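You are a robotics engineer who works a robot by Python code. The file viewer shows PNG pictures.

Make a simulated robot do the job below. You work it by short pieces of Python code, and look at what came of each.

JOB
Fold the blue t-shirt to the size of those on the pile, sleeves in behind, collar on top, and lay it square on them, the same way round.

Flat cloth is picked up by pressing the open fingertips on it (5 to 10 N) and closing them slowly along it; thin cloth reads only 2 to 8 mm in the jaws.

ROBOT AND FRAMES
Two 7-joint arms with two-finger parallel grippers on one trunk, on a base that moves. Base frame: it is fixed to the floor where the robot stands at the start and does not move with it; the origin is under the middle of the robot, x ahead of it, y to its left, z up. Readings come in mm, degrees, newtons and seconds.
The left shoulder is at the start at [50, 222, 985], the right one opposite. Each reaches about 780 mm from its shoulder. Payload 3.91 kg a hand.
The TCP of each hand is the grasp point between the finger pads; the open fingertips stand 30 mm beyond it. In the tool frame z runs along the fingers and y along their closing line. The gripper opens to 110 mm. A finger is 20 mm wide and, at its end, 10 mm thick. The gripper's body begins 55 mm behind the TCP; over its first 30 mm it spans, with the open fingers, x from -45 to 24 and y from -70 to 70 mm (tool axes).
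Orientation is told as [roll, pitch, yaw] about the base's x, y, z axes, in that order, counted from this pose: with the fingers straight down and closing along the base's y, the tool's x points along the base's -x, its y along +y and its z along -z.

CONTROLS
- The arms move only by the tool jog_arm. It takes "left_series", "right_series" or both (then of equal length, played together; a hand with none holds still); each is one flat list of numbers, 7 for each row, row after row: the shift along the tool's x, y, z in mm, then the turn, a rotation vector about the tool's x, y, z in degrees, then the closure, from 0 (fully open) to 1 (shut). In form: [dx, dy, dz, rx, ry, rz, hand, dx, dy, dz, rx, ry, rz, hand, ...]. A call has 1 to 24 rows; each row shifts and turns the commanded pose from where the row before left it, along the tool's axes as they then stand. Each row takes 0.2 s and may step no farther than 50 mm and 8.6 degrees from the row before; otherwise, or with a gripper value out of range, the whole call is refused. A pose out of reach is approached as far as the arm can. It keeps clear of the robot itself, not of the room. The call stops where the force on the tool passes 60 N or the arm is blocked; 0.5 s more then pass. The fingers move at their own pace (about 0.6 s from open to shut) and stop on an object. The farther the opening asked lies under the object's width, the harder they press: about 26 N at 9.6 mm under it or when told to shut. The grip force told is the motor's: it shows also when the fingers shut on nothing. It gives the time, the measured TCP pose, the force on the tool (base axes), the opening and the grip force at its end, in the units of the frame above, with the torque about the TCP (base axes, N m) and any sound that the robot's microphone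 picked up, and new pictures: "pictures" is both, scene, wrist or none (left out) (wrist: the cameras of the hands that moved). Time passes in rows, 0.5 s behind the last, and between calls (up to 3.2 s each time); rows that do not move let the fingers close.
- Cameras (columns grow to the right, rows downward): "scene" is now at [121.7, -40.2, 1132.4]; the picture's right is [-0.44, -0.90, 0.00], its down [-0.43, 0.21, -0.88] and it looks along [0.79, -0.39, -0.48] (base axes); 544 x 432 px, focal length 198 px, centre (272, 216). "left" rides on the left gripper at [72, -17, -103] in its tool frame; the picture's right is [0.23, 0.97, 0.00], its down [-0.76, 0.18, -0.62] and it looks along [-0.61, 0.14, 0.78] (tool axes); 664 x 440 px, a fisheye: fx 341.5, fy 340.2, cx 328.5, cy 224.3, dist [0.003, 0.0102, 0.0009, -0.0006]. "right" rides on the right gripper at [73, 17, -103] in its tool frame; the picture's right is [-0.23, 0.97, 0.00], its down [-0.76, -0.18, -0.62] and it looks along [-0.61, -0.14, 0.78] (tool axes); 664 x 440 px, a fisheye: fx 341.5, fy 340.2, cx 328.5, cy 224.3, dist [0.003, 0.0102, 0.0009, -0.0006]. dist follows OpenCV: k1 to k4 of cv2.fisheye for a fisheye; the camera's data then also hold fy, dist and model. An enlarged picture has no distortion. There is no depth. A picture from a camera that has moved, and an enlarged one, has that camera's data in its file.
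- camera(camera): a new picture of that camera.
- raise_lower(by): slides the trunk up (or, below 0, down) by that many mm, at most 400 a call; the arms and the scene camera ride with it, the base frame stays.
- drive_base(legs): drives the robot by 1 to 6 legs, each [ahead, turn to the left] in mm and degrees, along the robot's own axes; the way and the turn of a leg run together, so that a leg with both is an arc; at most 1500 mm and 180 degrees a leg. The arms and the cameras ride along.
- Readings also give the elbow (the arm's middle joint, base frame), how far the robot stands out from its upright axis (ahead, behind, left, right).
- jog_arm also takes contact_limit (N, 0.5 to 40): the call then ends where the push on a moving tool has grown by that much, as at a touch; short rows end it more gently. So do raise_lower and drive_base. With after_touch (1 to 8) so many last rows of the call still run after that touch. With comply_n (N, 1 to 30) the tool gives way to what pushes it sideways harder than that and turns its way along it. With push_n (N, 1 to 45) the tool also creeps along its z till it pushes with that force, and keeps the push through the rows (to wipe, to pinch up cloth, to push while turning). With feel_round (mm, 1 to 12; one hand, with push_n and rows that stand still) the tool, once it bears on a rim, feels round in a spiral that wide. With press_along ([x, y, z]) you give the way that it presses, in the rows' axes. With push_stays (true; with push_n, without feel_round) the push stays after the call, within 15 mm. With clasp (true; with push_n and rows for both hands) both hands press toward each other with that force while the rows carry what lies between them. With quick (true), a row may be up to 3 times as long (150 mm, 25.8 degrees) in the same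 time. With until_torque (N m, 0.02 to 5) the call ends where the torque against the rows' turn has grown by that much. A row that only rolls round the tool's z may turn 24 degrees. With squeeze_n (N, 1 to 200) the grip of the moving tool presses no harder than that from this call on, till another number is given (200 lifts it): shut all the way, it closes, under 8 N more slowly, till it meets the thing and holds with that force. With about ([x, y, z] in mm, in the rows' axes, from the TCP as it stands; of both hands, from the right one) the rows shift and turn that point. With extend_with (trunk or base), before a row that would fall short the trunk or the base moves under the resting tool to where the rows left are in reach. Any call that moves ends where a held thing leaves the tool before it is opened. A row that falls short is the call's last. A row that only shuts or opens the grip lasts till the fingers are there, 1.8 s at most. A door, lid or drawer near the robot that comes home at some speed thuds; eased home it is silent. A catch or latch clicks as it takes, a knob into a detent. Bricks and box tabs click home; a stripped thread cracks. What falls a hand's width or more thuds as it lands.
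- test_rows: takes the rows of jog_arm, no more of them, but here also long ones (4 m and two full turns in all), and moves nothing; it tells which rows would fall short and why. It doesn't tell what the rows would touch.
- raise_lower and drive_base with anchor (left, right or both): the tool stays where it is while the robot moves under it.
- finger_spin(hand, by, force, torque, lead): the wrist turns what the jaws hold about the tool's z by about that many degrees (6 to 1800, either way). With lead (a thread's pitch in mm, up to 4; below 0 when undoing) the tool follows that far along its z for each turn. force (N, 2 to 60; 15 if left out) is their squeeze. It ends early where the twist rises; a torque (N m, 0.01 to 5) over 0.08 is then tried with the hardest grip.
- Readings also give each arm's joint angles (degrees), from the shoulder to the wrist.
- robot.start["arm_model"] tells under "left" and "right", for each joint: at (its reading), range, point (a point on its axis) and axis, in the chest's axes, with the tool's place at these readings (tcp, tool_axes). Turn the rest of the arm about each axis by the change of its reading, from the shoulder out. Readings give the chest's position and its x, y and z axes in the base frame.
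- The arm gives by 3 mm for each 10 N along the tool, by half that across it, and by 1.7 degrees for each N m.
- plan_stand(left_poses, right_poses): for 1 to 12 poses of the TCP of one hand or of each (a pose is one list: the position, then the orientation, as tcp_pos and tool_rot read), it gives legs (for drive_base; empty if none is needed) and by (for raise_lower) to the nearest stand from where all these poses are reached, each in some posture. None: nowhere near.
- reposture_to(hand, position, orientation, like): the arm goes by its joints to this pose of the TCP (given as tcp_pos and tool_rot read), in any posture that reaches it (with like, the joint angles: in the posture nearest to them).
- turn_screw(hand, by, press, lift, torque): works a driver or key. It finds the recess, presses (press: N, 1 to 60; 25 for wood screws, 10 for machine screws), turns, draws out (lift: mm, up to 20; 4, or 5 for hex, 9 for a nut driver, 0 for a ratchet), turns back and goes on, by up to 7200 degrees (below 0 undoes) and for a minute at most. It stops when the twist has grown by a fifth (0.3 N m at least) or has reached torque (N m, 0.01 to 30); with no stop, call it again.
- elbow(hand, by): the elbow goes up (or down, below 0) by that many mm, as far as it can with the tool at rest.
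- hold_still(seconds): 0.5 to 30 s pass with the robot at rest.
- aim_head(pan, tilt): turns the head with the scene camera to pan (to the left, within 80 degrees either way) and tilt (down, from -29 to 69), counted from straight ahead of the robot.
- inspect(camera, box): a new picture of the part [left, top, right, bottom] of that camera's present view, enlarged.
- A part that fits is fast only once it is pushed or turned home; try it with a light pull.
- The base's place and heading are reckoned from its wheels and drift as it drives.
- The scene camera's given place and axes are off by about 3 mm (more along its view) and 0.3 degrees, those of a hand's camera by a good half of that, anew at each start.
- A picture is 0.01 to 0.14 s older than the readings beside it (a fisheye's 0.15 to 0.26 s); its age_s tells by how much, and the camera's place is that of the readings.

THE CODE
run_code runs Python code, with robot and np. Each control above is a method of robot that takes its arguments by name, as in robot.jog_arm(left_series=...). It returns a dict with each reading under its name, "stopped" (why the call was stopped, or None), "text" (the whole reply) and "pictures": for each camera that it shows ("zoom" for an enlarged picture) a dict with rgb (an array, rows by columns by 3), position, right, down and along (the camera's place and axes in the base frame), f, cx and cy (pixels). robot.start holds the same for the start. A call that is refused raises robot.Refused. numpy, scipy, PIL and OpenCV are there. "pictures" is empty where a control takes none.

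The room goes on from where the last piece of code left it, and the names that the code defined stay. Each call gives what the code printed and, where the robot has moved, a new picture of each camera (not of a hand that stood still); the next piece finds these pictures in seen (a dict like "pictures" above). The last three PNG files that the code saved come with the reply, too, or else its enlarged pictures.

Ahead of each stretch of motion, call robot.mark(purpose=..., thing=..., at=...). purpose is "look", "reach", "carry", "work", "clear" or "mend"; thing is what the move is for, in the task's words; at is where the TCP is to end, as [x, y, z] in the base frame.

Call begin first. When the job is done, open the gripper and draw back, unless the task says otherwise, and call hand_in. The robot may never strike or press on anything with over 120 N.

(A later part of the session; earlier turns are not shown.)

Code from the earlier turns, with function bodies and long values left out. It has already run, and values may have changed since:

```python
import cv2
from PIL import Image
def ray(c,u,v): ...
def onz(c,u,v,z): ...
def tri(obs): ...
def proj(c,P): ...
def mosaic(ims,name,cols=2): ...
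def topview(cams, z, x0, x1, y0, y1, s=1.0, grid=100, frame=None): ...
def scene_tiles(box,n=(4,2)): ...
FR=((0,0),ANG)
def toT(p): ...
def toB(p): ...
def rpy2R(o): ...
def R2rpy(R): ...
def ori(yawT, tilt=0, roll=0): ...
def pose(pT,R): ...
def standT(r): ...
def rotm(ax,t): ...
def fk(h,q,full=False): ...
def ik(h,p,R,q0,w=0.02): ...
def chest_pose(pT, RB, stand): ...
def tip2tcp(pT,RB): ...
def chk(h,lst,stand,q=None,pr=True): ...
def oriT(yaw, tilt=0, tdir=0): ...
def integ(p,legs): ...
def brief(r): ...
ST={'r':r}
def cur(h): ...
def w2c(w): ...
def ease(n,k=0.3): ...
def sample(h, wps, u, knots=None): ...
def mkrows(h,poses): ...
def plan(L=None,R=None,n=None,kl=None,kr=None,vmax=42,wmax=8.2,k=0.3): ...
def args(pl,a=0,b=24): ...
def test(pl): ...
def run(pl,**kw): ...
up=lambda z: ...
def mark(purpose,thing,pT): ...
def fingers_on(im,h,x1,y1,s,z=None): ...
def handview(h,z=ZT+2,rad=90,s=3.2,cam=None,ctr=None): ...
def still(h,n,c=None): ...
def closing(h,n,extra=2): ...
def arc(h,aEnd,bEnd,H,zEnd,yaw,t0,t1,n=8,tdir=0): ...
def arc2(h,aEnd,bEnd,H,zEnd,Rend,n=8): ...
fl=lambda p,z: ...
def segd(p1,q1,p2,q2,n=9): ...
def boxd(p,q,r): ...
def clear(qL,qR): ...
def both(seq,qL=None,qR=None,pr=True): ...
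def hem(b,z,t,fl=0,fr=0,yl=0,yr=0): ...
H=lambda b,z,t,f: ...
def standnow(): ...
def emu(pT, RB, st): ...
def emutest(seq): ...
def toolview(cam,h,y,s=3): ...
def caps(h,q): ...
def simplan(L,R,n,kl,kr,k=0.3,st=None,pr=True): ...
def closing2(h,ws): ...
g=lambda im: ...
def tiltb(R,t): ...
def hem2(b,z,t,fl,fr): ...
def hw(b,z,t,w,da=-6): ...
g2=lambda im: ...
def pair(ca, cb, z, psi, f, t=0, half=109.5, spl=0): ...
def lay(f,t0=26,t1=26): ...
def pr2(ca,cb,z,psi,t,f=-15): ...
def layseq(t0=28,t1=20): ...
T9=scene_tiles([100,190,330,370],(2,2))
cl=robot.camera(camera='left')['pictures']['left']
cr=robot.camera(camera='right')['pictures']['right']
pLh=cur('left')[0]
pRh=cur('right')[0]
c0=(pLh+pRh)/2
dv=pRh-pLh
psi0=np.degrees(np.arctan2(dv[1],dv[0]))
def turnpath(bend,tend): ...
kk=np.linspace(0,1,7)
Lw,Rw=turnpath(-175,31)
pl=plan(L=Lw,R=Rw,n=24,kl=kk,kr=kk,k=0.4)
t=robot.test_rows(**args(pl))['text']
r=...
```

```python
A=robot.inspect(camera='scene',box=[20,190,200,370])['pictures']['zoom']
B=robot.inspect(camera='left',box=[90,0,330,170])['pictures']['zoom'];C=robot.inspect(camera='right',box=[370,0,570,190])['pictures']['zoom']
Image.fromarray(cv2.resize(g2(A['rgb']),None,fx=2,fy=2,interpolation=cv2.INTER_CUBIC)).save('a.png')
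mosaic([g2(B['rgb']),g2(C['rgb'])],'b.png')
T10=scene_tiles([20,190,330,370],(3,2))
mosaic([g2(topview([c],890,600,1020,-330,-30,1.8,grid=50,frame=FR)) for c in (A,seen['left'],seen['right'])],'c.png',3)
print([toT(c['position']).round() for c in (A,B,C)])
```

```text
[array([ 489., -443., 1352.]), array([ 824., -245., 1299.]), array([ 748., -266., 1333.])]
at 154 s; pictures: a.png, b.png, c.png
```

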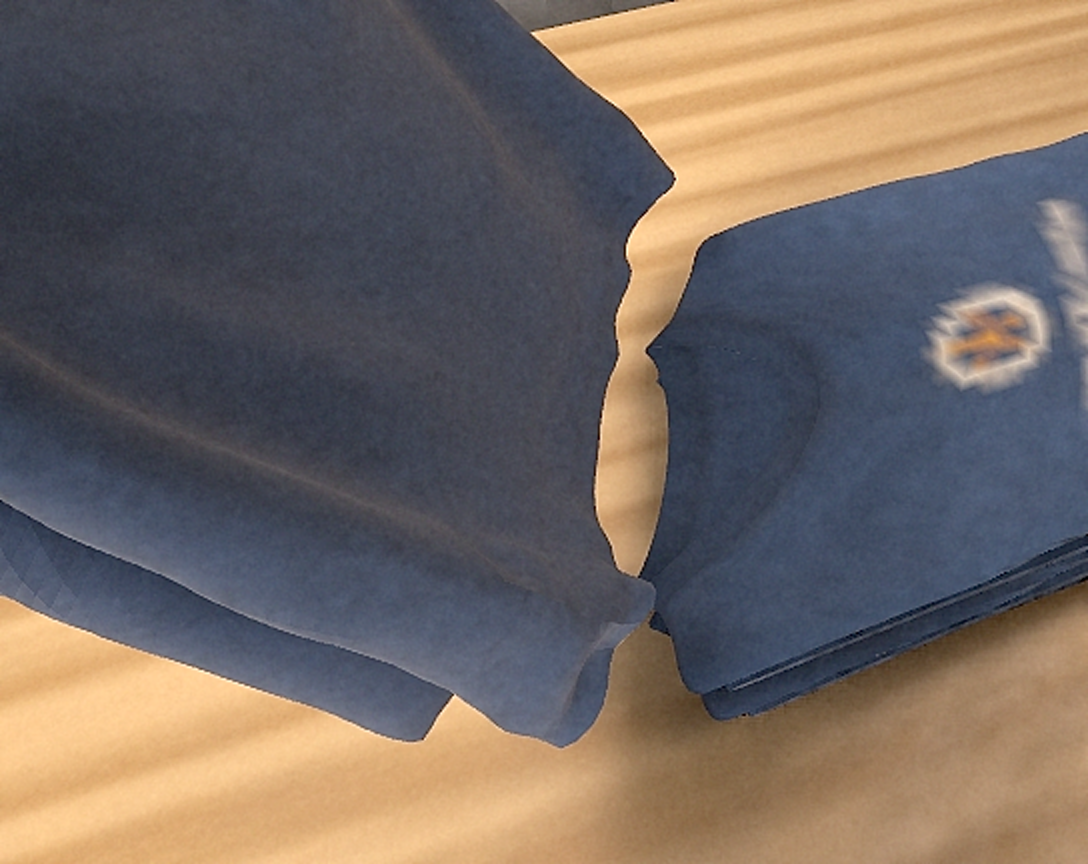

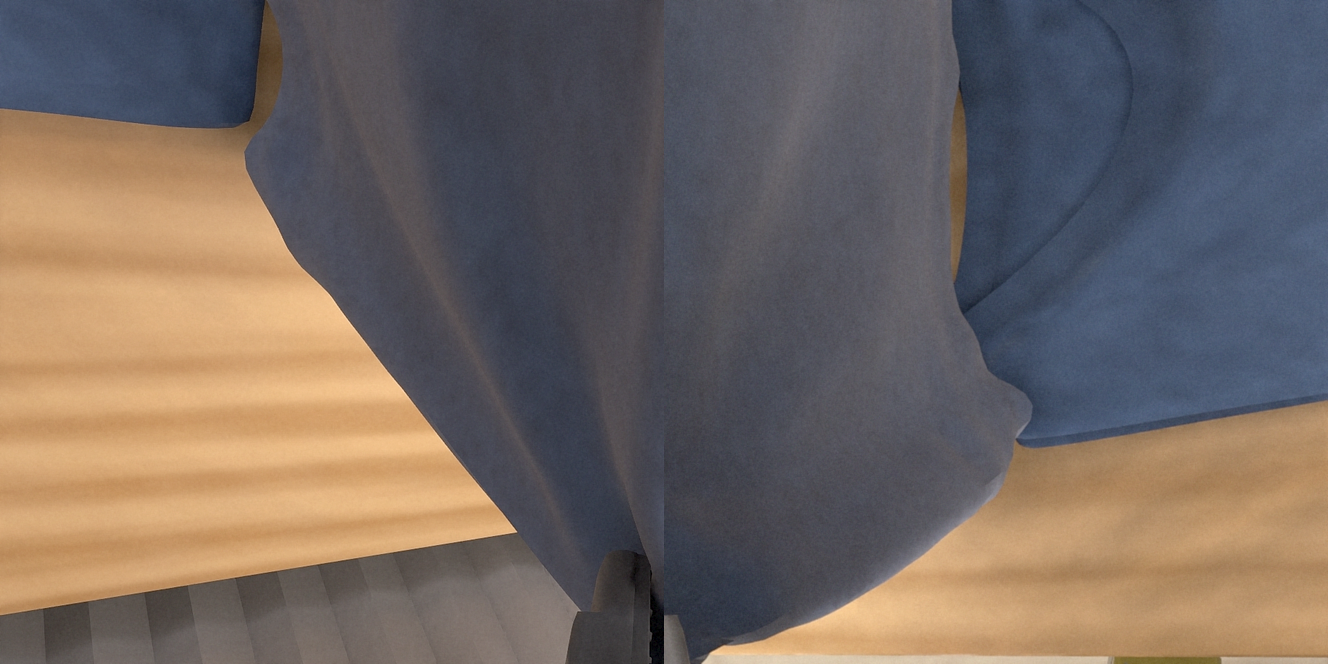

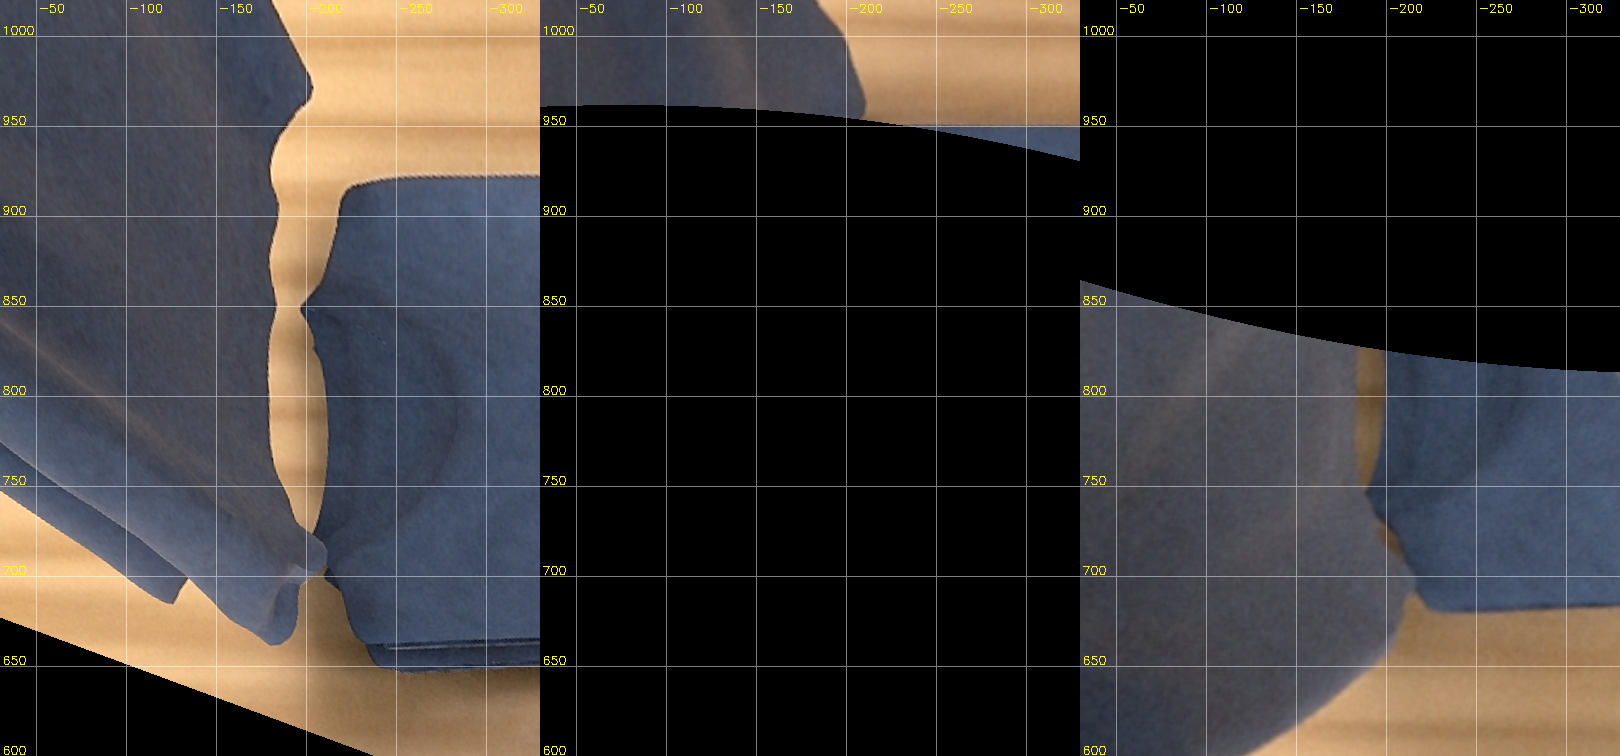

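```python
print(toT(tri([(A,675/2,180/2),(B,246,155)])[0]),toT(tri([(A,655/2,600/2),(C,1031-664,412)])[0]))
PT=862
W=[pr2(819,-184,PT+322,-179.5,31),pr2(819,-262,PT+250,-179.5,29),pr2(819,-345,PT+175,-179.5,27),pr2(819,-420,PT+108,-179.5,25)]
Lw=[w[0] for w in W];Rw=[w[1] for w in W]
o=simplan(Lw,Rw,12,None,None)
W2=W+[pr2(819,-480,PT+55,-179.5,23),pr2(819,-506,PT+22,-179.5,22)]
test(plan(L=[w[0] for w in W2],R=[w[1] for w in W2],n=22))
pl=plan(L=Lw,R=Rw,n=20,k=0.25)
t=robot.test_rows(**args(pl))['text'];print(t)
if t.startswith('every'):
    mark('carry','the folded t-shirt: lay it on the pile',tip2tcp(*W2[-1][0][:2]))
    r=run(pl)
    T10=scene_tiles([90,190,330,370],(2,2))
    Image.fromarray(g2(topview(T10,872,620,1020,-600,-100,2.2,grid=50,frame=FR))).save('a.png')
```

```text
[ 951.97149933 -214.2225816   907.9       ] [ 697.69436451 -228.02651979  917.8       ]
[[ 0.  0.  0.  0.  0.  0.  0.  0.  0.  0.  0.  0.]
 [ 0.  0.  0.  0.  0.  0.  0.  0.  0.  0.  0.  0.]
 [13. 19. 30. 38. 38. 38. 38. 38. 38. 38. 38. 38.]
 [ 1.  3.  7. 14. 20. 24. 27. 30. 35. 40. 41. 38.]]
rows 22 v 28.6 w 0.7
every row is in reach
rows 20 v 22.6 w 0.4
every row is in reach
left T [ 918.  -431.5  997.3] rot [25.3, -13.6, -29.1] F [-0.9, -1.0, -0.1] w 7.0 gf 11.9 q [  98.    3. -119.   67.  -92.   86. -108.]
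right T [ 703.  -432.2  994.9] rot [-26.1, 13.3, 150.7] F [-1.7, 2.0, 0.2] w 6.2 gf 18.7 q [ 120.    7. -133.  124. -122.   23.  128.]
base [ 378.1 -407. ] -11.4 chest z 1234.2 clock 158.7 stopped None
  >> left joints allow a turn about the tool's z of: [60.0, -280.0]
  >> right joints allow a turn about the tool's z of: [120.0, -350.0]
left tip [ 925.7 -419.4  970.9]
right tip [ 710.5 -419.7  968.7]
at 159 s; pictures: scene, right, left, a.png
```

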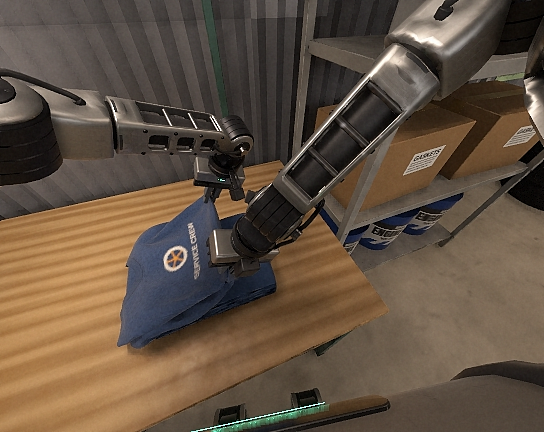

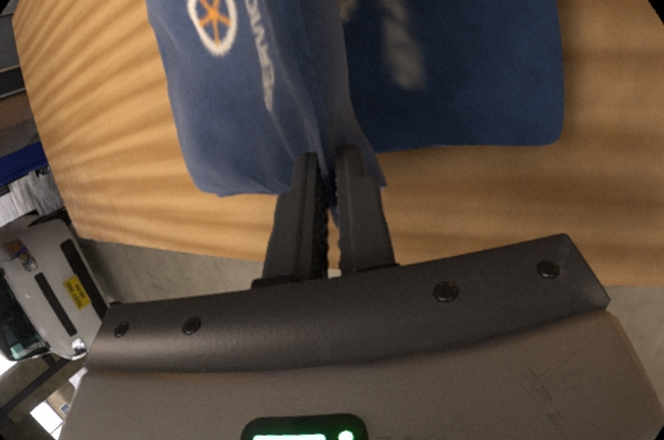

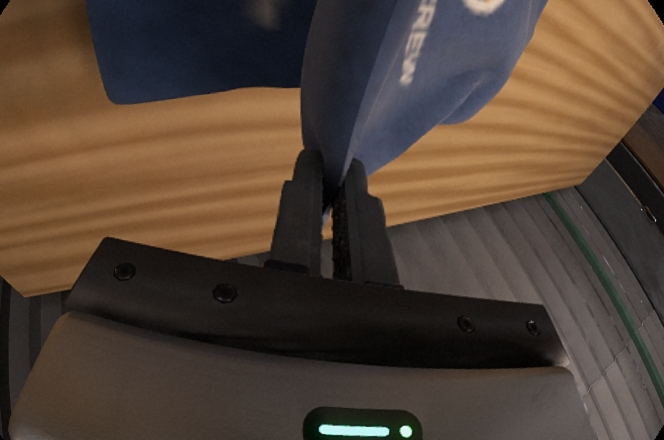

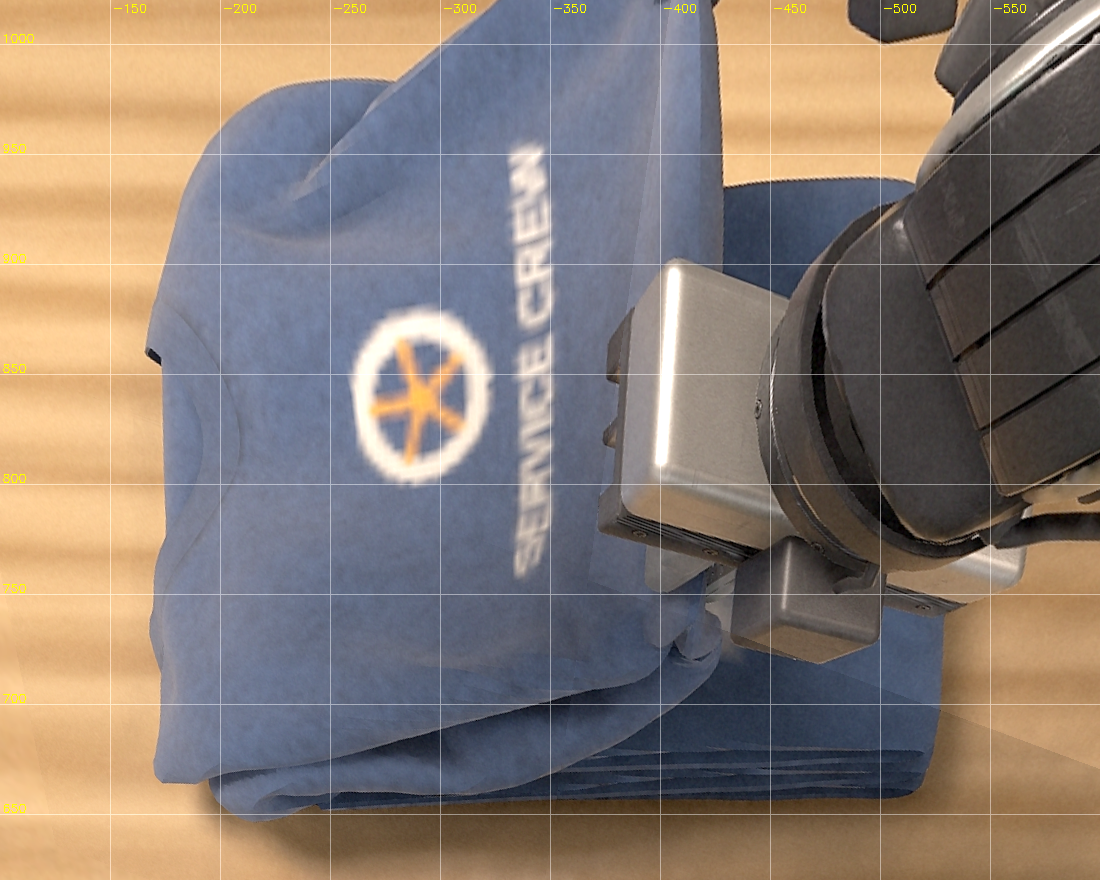

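```python
A=robot.inspect(camera='scene',box=[105,270,235,365])['pictures']['zoom']
B=robot.inspect(camera='left',box=[330,0,570,190])['pictures']['zoom'];C=robot.inspect(camera='right',box=[130,0,400,230])['pictures']['zoom']
Image.fromarray(cv2.resize(g2(A['rgb']),None,fx=2,fy=2,interpolation=cv2.INTER_CUBIC)).save('a.png')
mosaic([g2(B['rgb']),g2(C['rgb'])],'b.png')
mosaic([g2(topview([c],872,620,1020,-560,-120,1.6,grid=50,frame=FR)) for c in (seen['left'],seen['right'])],'c.png',2)
print([toT(c['position']).round() for c in (A,B,C)])
```

```text
[array([ 489., -443., 1352.]), array([ 823., -479., 1065.]), array([ 746., -497., 1096.])]
at 159 s; pictures: a.png, b.png, c.png
```

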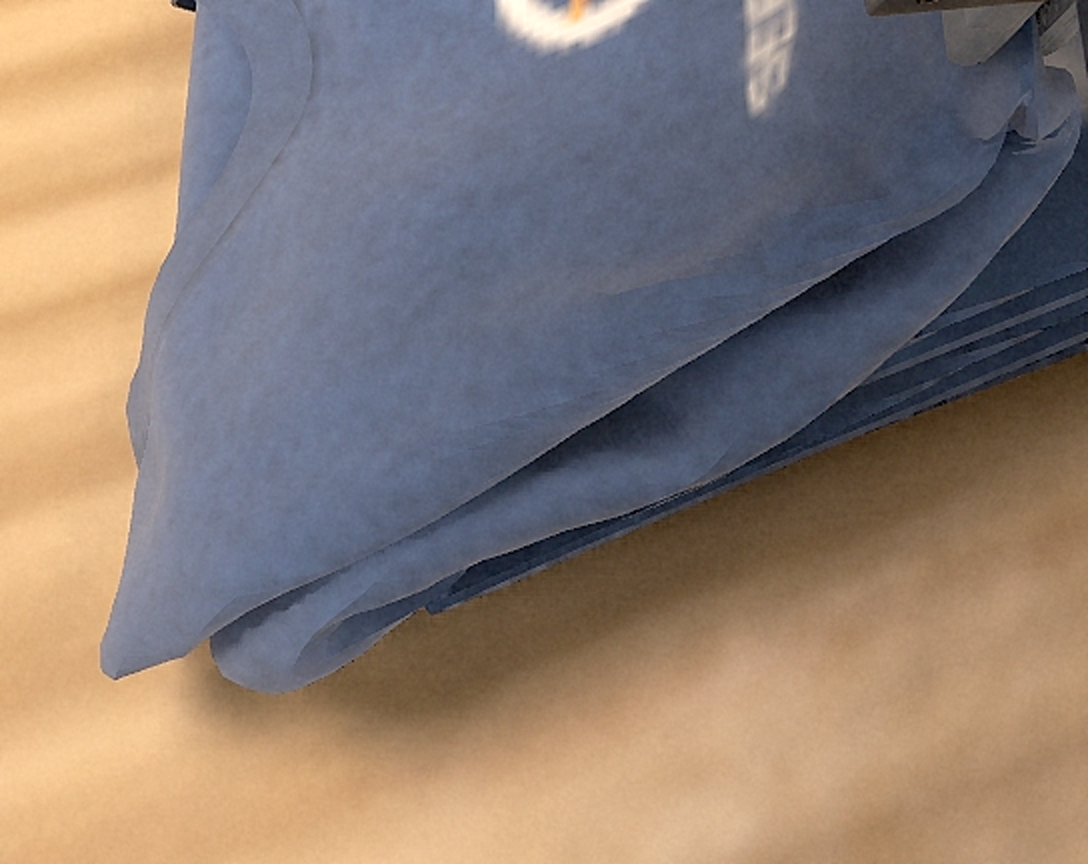

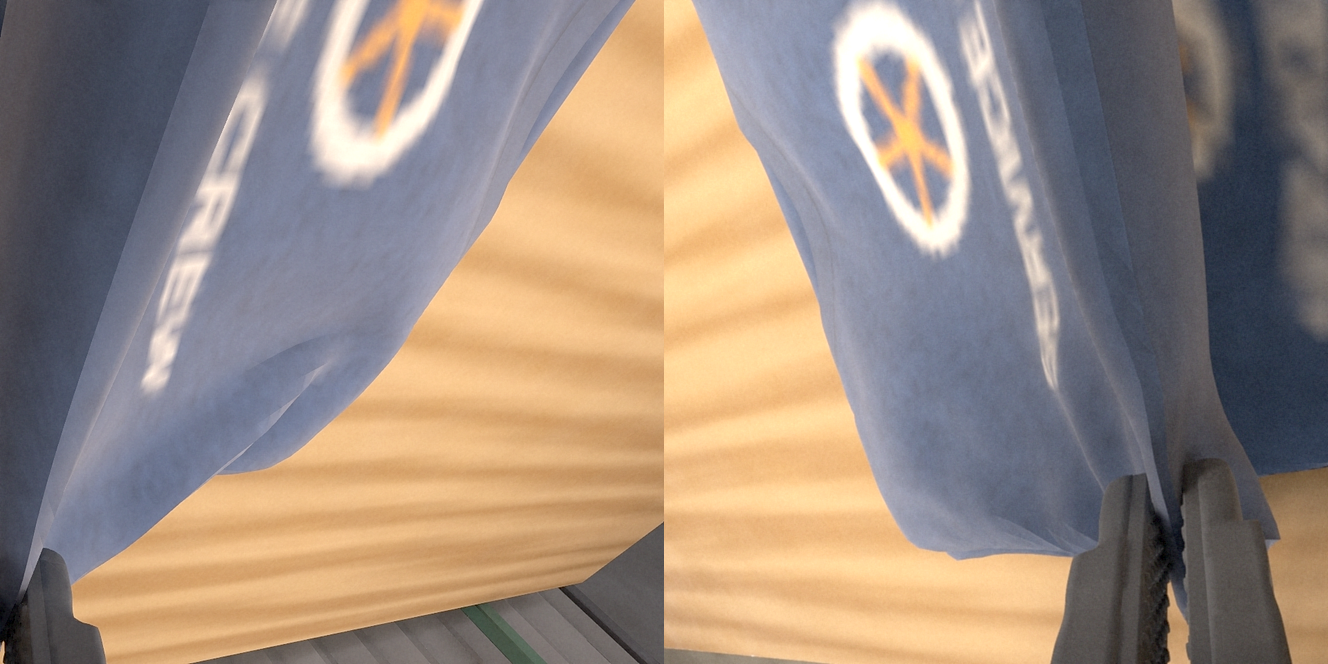

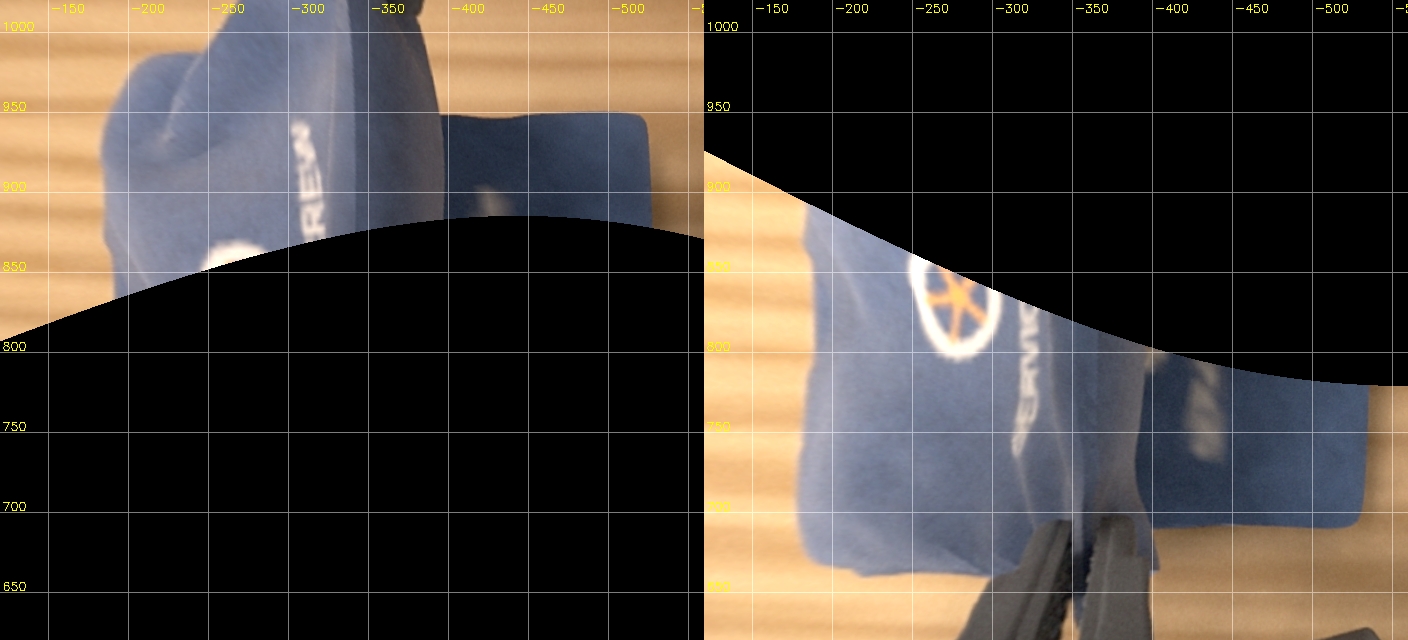

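```python
W=[pr2(819,-478,PT+66,-179.5,24),pr2(819,-509,PT+27,-179.5,24)]
Lw=[w[0] for w in W];Rw=[w[1] for w in W]
pl=plan(L=Lw,R=Rw,n=10)
t=robot.test_rows(**args(pl))['text'];print(t)
if t.startswith('every'):
    r=run(pl)
    T10=scene_tiles([90,190,330,370],(2,2))
    Image.fromarray(g2(topview(T10,878,620,1020,-600,-100,2.2,grid=50,frame=FR))).save('a.png')
    A=robot.inspect(camera='scene',box=[115,255,285,360])['pictures']['zoom']
    Image.fromarray(cv2.resize(g2(A['rgb']),None,fx=2,fy=2,interpolation=cv2.INTER_CUBIC)).save('b.png')
```

```text
rows 10 v 15.7 w 0.3
every row is in reach
left T [ 919.  -519.5  915.6] rot [25.0, -13.5, -29.1] F [-0.5, 0.2, -0.3] w 7.0 gf 11.4 q [  78.  -24. -122.   20.  -94.   83. -123.]
right T [ 703.4 -521.5  915.9] rot [-24.7, 14.0, 150.8] F [0.7, 1.7, 0.6] w 6.5 gf 19.1 q [  95.   33. -129.  123. -131.   34.  102.]
base [ 378.1 -407. ] -11.4 chest z 1234.8 clock 161.6 stopped None
  >> left joints allow a turn about the tool's z of: [50.0, -290.0]
  >> right joints allow a turn about the tool's z of: [150.0, -300.0]
left tip [ 926.6 -507.5  889.2]
right tip [ 711.3 -509.7  889.5]
at 162 s; pictures: scene, right, left, a.png, b.png
```

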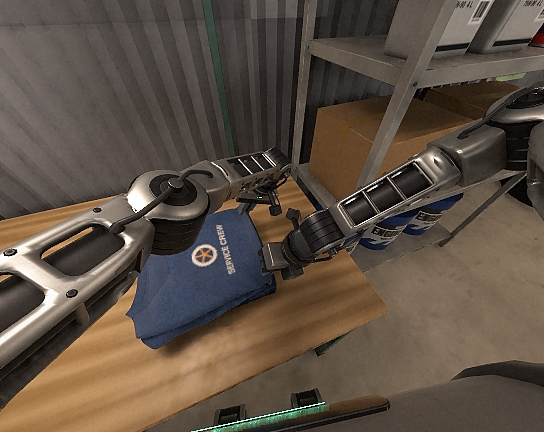

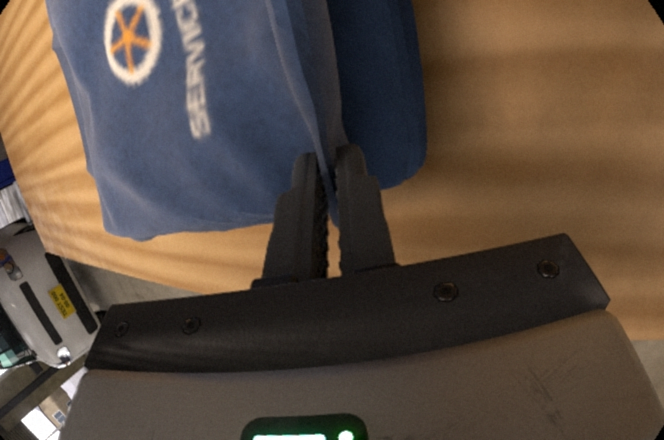

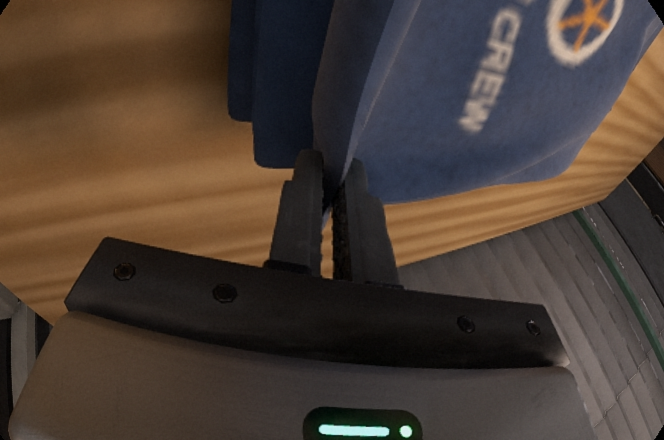

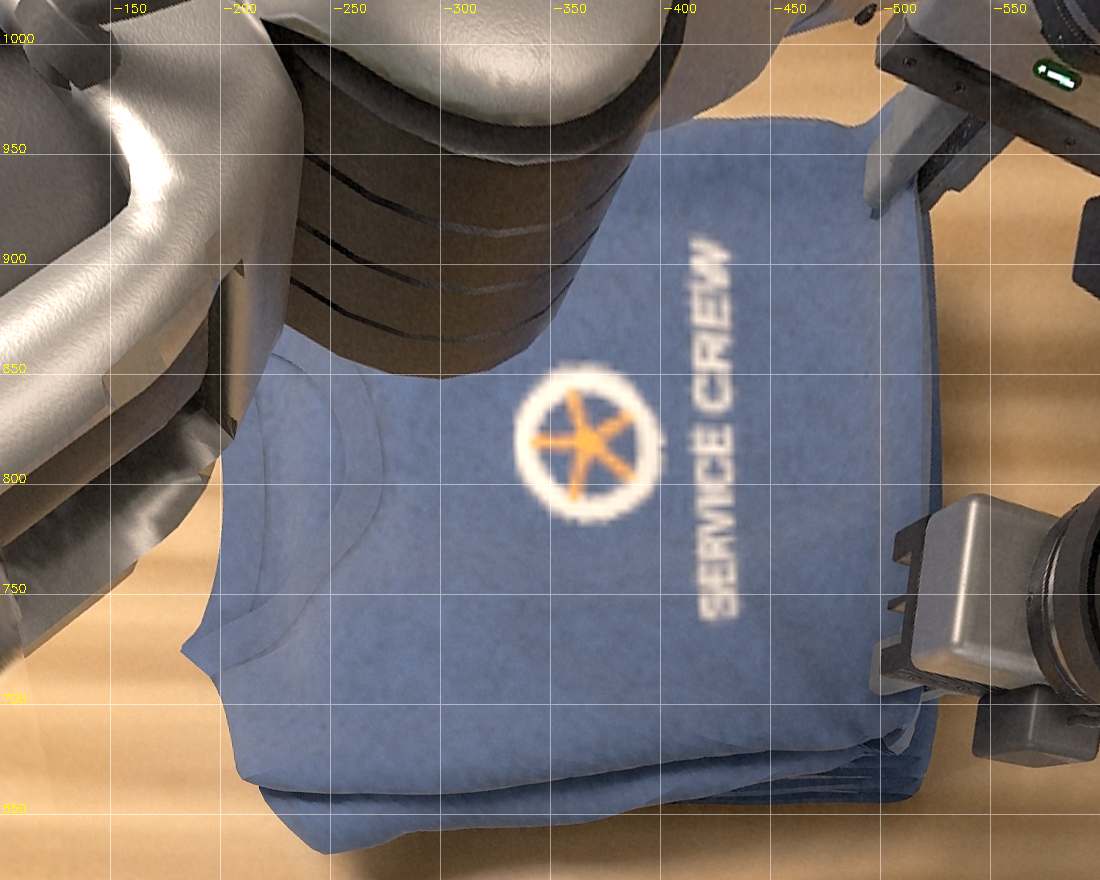

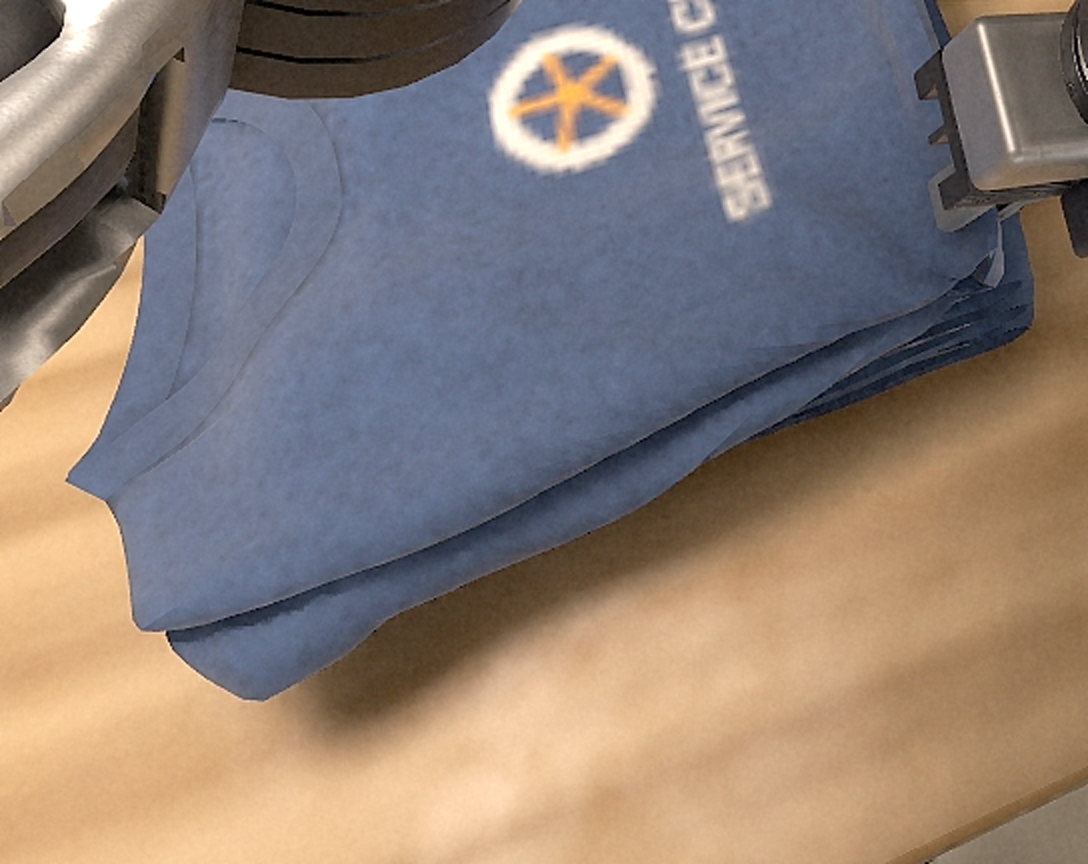

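```python
B=robot.inspect(camera='left',box=[380,0,664,220])['pictures']['zoom'];C=robot.inspect(camera='right',box=[40,20,320,260])['pictures']['zoom']
mosaic([g2(B['rgb']),g2(C['rgb'])],'b.png')
mosaic([g2(topview([c,d],880,620,1020,-560,-120,1.8,grid=50,frame=FR)) for c,d in ((seen['left'],B),(seen['right'],C))],'c.png',2)
print([toT(c['position']).round() for c in (A,B,C)])
```

```text
[array([ 489., -443., 1353.]), array([ 824., -567.,  984.]), array([ 745., -584., 1019.])]
at 162 s; pictures: b.png, c.png
```

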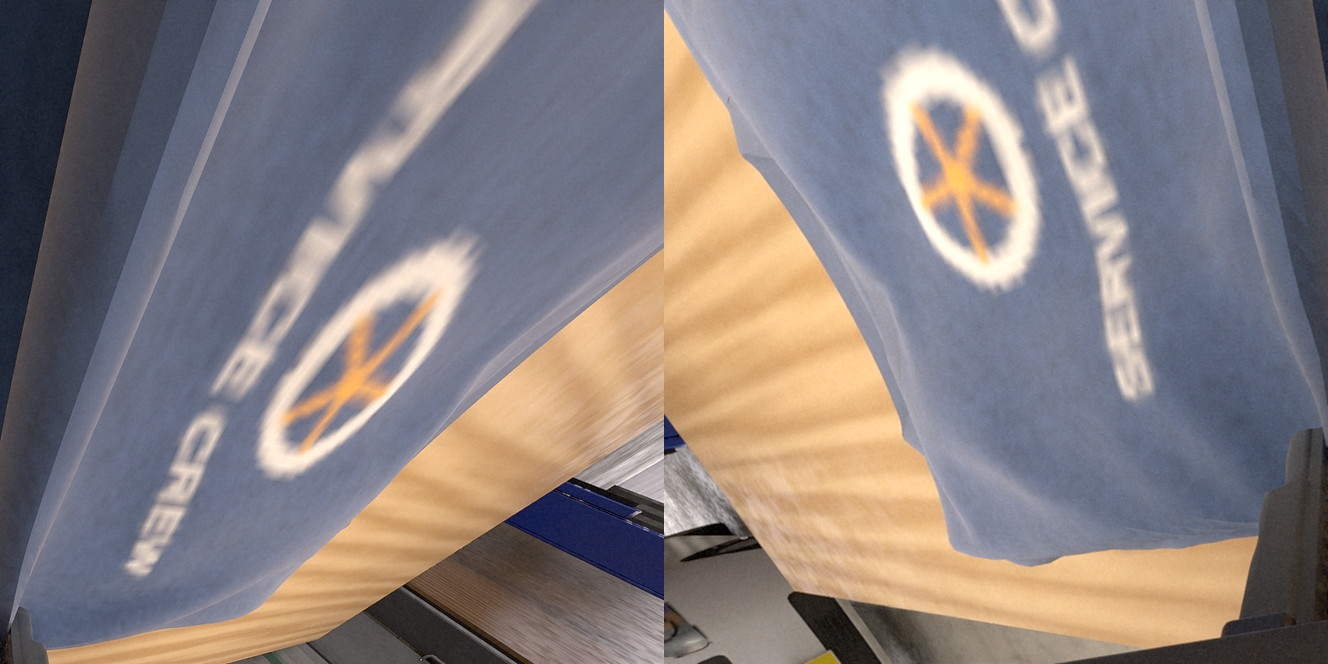

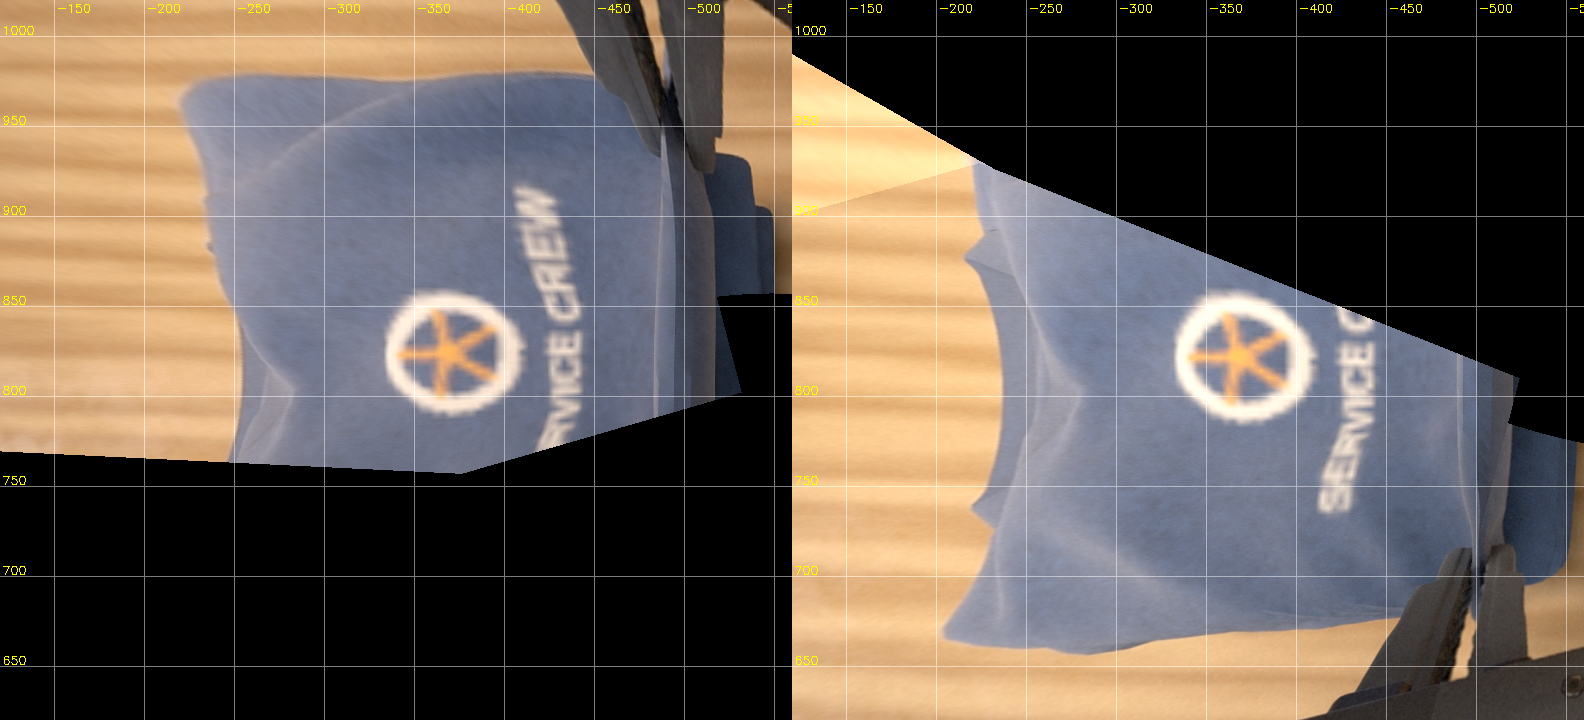

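```python
def pw(b,z,t,w):
    l,r_=pr2(819,b,z,-179.5,t);return (l[0],l[1],w2c(w)),(r_[0],r_[1],w2c(w))
W=[pw(-508,883,22,0),pw(-508,884,20,24),pw(-528,886,11,24),pw(-547,887,3,24),pw(-550,915,0,26),pw(-520,990,-4,30)]
kk=[0,.1,.26,.44,.62,.76,1]
Lw=[w[0] for w in W];Rw=[w[1] for w in W]
pl=plan(L=Lw,R=Rw,n=16,kl=kk,kr=kk,k=0.1)
t=robot.test_rows(**args(pl))['text'];print(t)
def look_pile(z=880):
    global T10,A
    T10=scene_tiles([90,190,330,370],(2,2))
    Image.fromarray(g2(topview(T10,z,600,1020,-600,-100,2.2,grid=50,frame=FR))).save('a.png')
    A=robot.inspect(camera='scene',box=[110,195,290,360])['pictures']['zoom']
    Image.fromarray(cv2.resize(g2(A['rgb']),None,fx=2,fy=2,interpolation=cv2.INTER_CUBIC)).save('b.png')
if t.startswith('every'):
    mark('clear','the folded t-shirt',tip2tcp(*W[-1][0][:2]))
    r=run(pl);look_pile()
```

```text
rows 16 v 25.1 w 3.4
every row is in reach
left T [ 918.8 -517.7 1019.6] rot [-4.1, -14.8, -21.7] F [0.6, -0.6, -0.9] w 30.0 gf 0.1 q [  95.    7. -105.   69.  -94.   71. -103.]
right T [ 703.6 -519.3 1019. ] rot [4.2, 14.8, 158.2] F [-2.0, -0.1, 0.9] w 29.4 gf 0.2 q [ 110.   19. -115.  125. -100.   70.   95.]
base [ 378.1 -407. ] -11.4 chest z 1233.8 clock 165.3 stopped None
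  >> left joints allow a turn about the tool's z of: [60.0, -280.0]
  >> right joints allow a turn about the tool's z of: [80.0, -270.0]
left tip [ 926.5 -519.6  990.7]
right tip [ 711.3 -521.3  990.1]
at 165 s; pictures: scene, right, left, a.png, b.png
```

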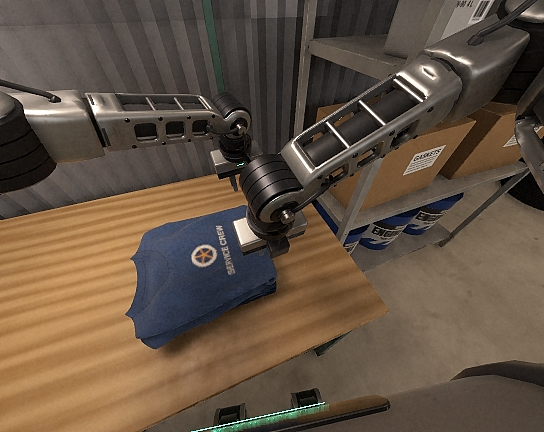

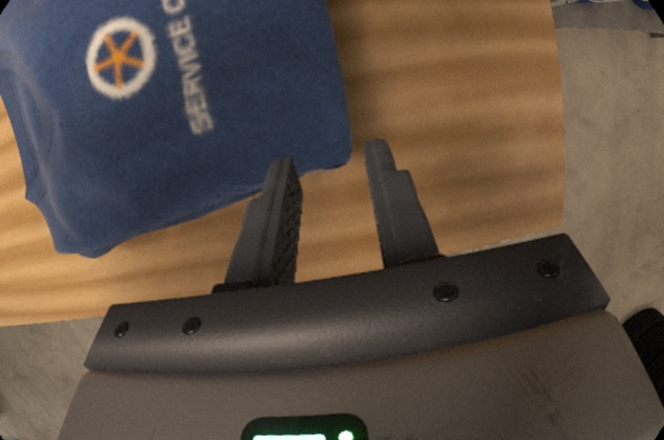

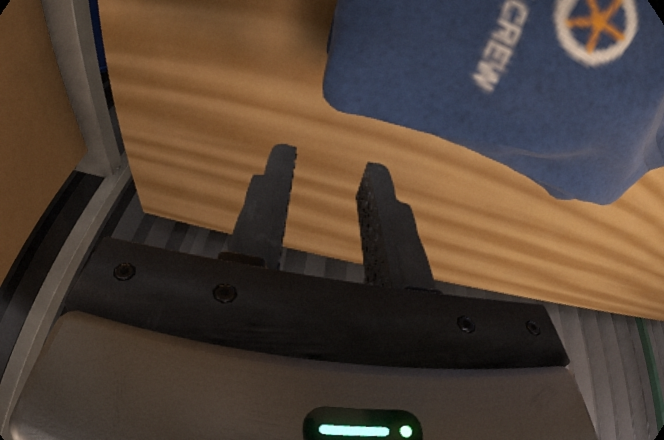

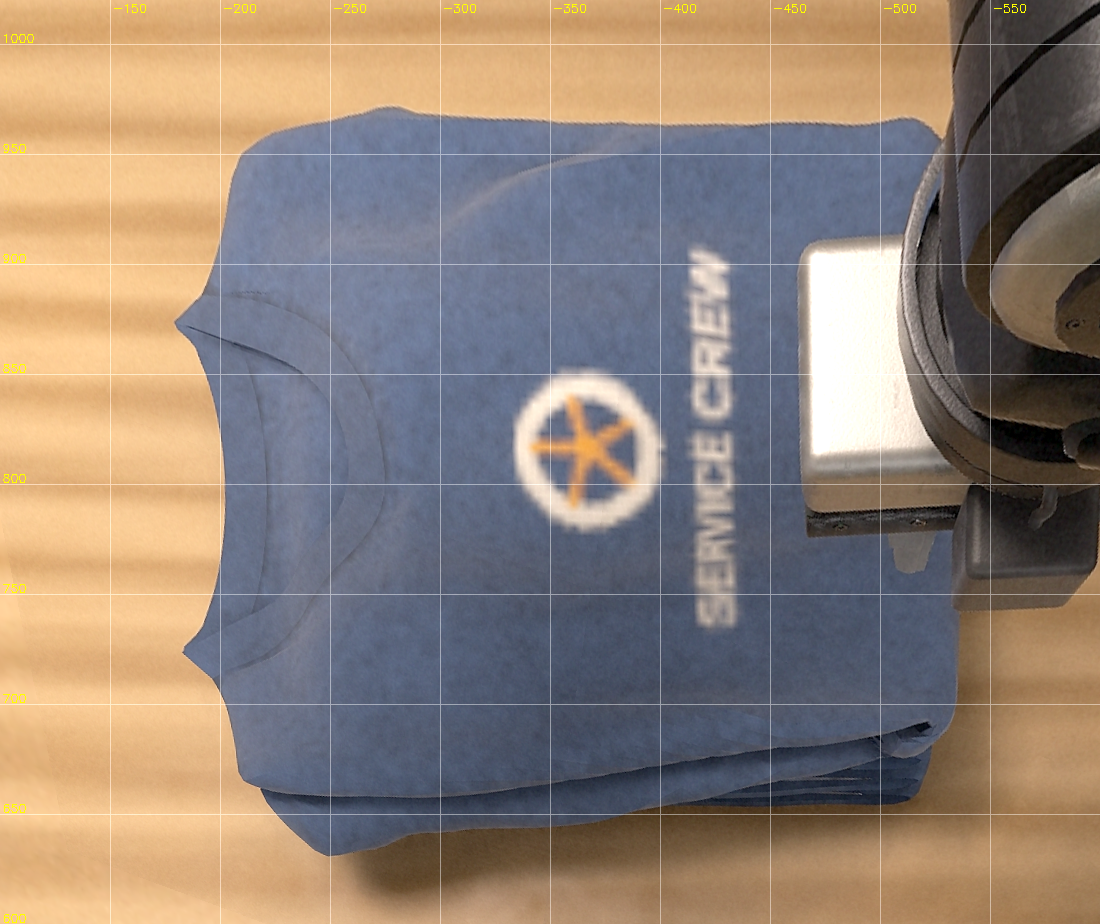

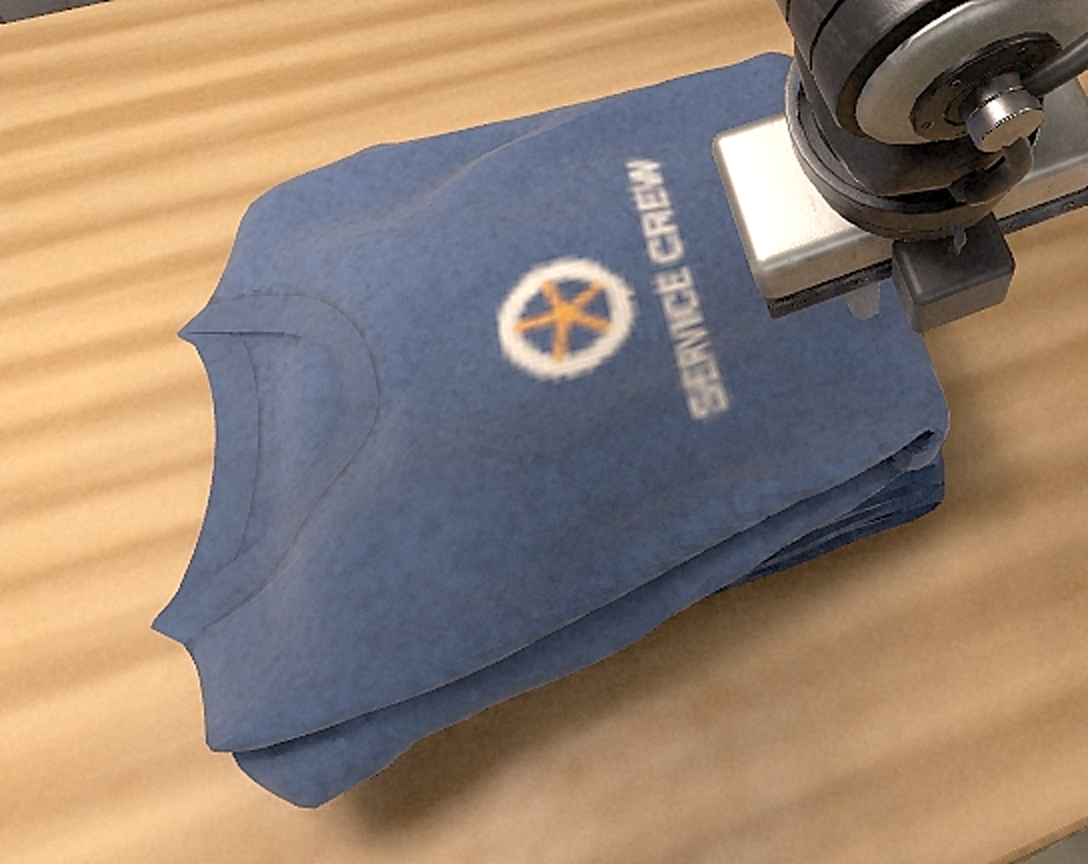

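```python
B=robot.inspect(camera='left',box=[470,90,664,240])['pictures']['zoom'];C=robot.inspect(camera='right',box=[0,150,200,290])['pictures']['zoom']
mosaic([g2(B['rgb']),g2(C['rgb'])],'b.png')
mosaic([g2(topview([c,d],872,600,1020,-580,-120,1.7,grid=50,frame=FR)) for c,d in ((seen['left'],B),(seen['right'],C))],'c.png',2)
print([toT(c['position']).round() for c in (A,B,C)])
for n,o in dict(lowcorner=[(A,315/2,806/2),(seen['right'],95,257)],shoulder=[(A,212/2,748/2),(seen['right'],57,248)],neck=[(A,152/2,627/2),(seen['right'],26,197)],logo=[(A,566/2,318/2),(seen['right'],121,58),(seen['left'],598,18)],foldnear=[(A,945/2,440/2),(seen['right'],348,163)]).items():
    p,e=tri(o);print(n,toT(p).round(),e)
```

```text
[array([ 489., -443., 1352.]), array([ 823., -528., 1103.]), array([ 746., -527., 1140.])]
lowcorner [ 641. -236.  851.] [1.4, 1.4]
shoulder [ 670. -206.  873.] [1.5, 1.5]
neck [ 736. -170.  857.] [1.0, 1.0]
logo [ 821. -365.  870.] [0.6, 0.6, 1.1]
foldnear [ 684. -529.  879.] [2.3, 2.3]
at 165 s; pictures: b.png, c.png
```

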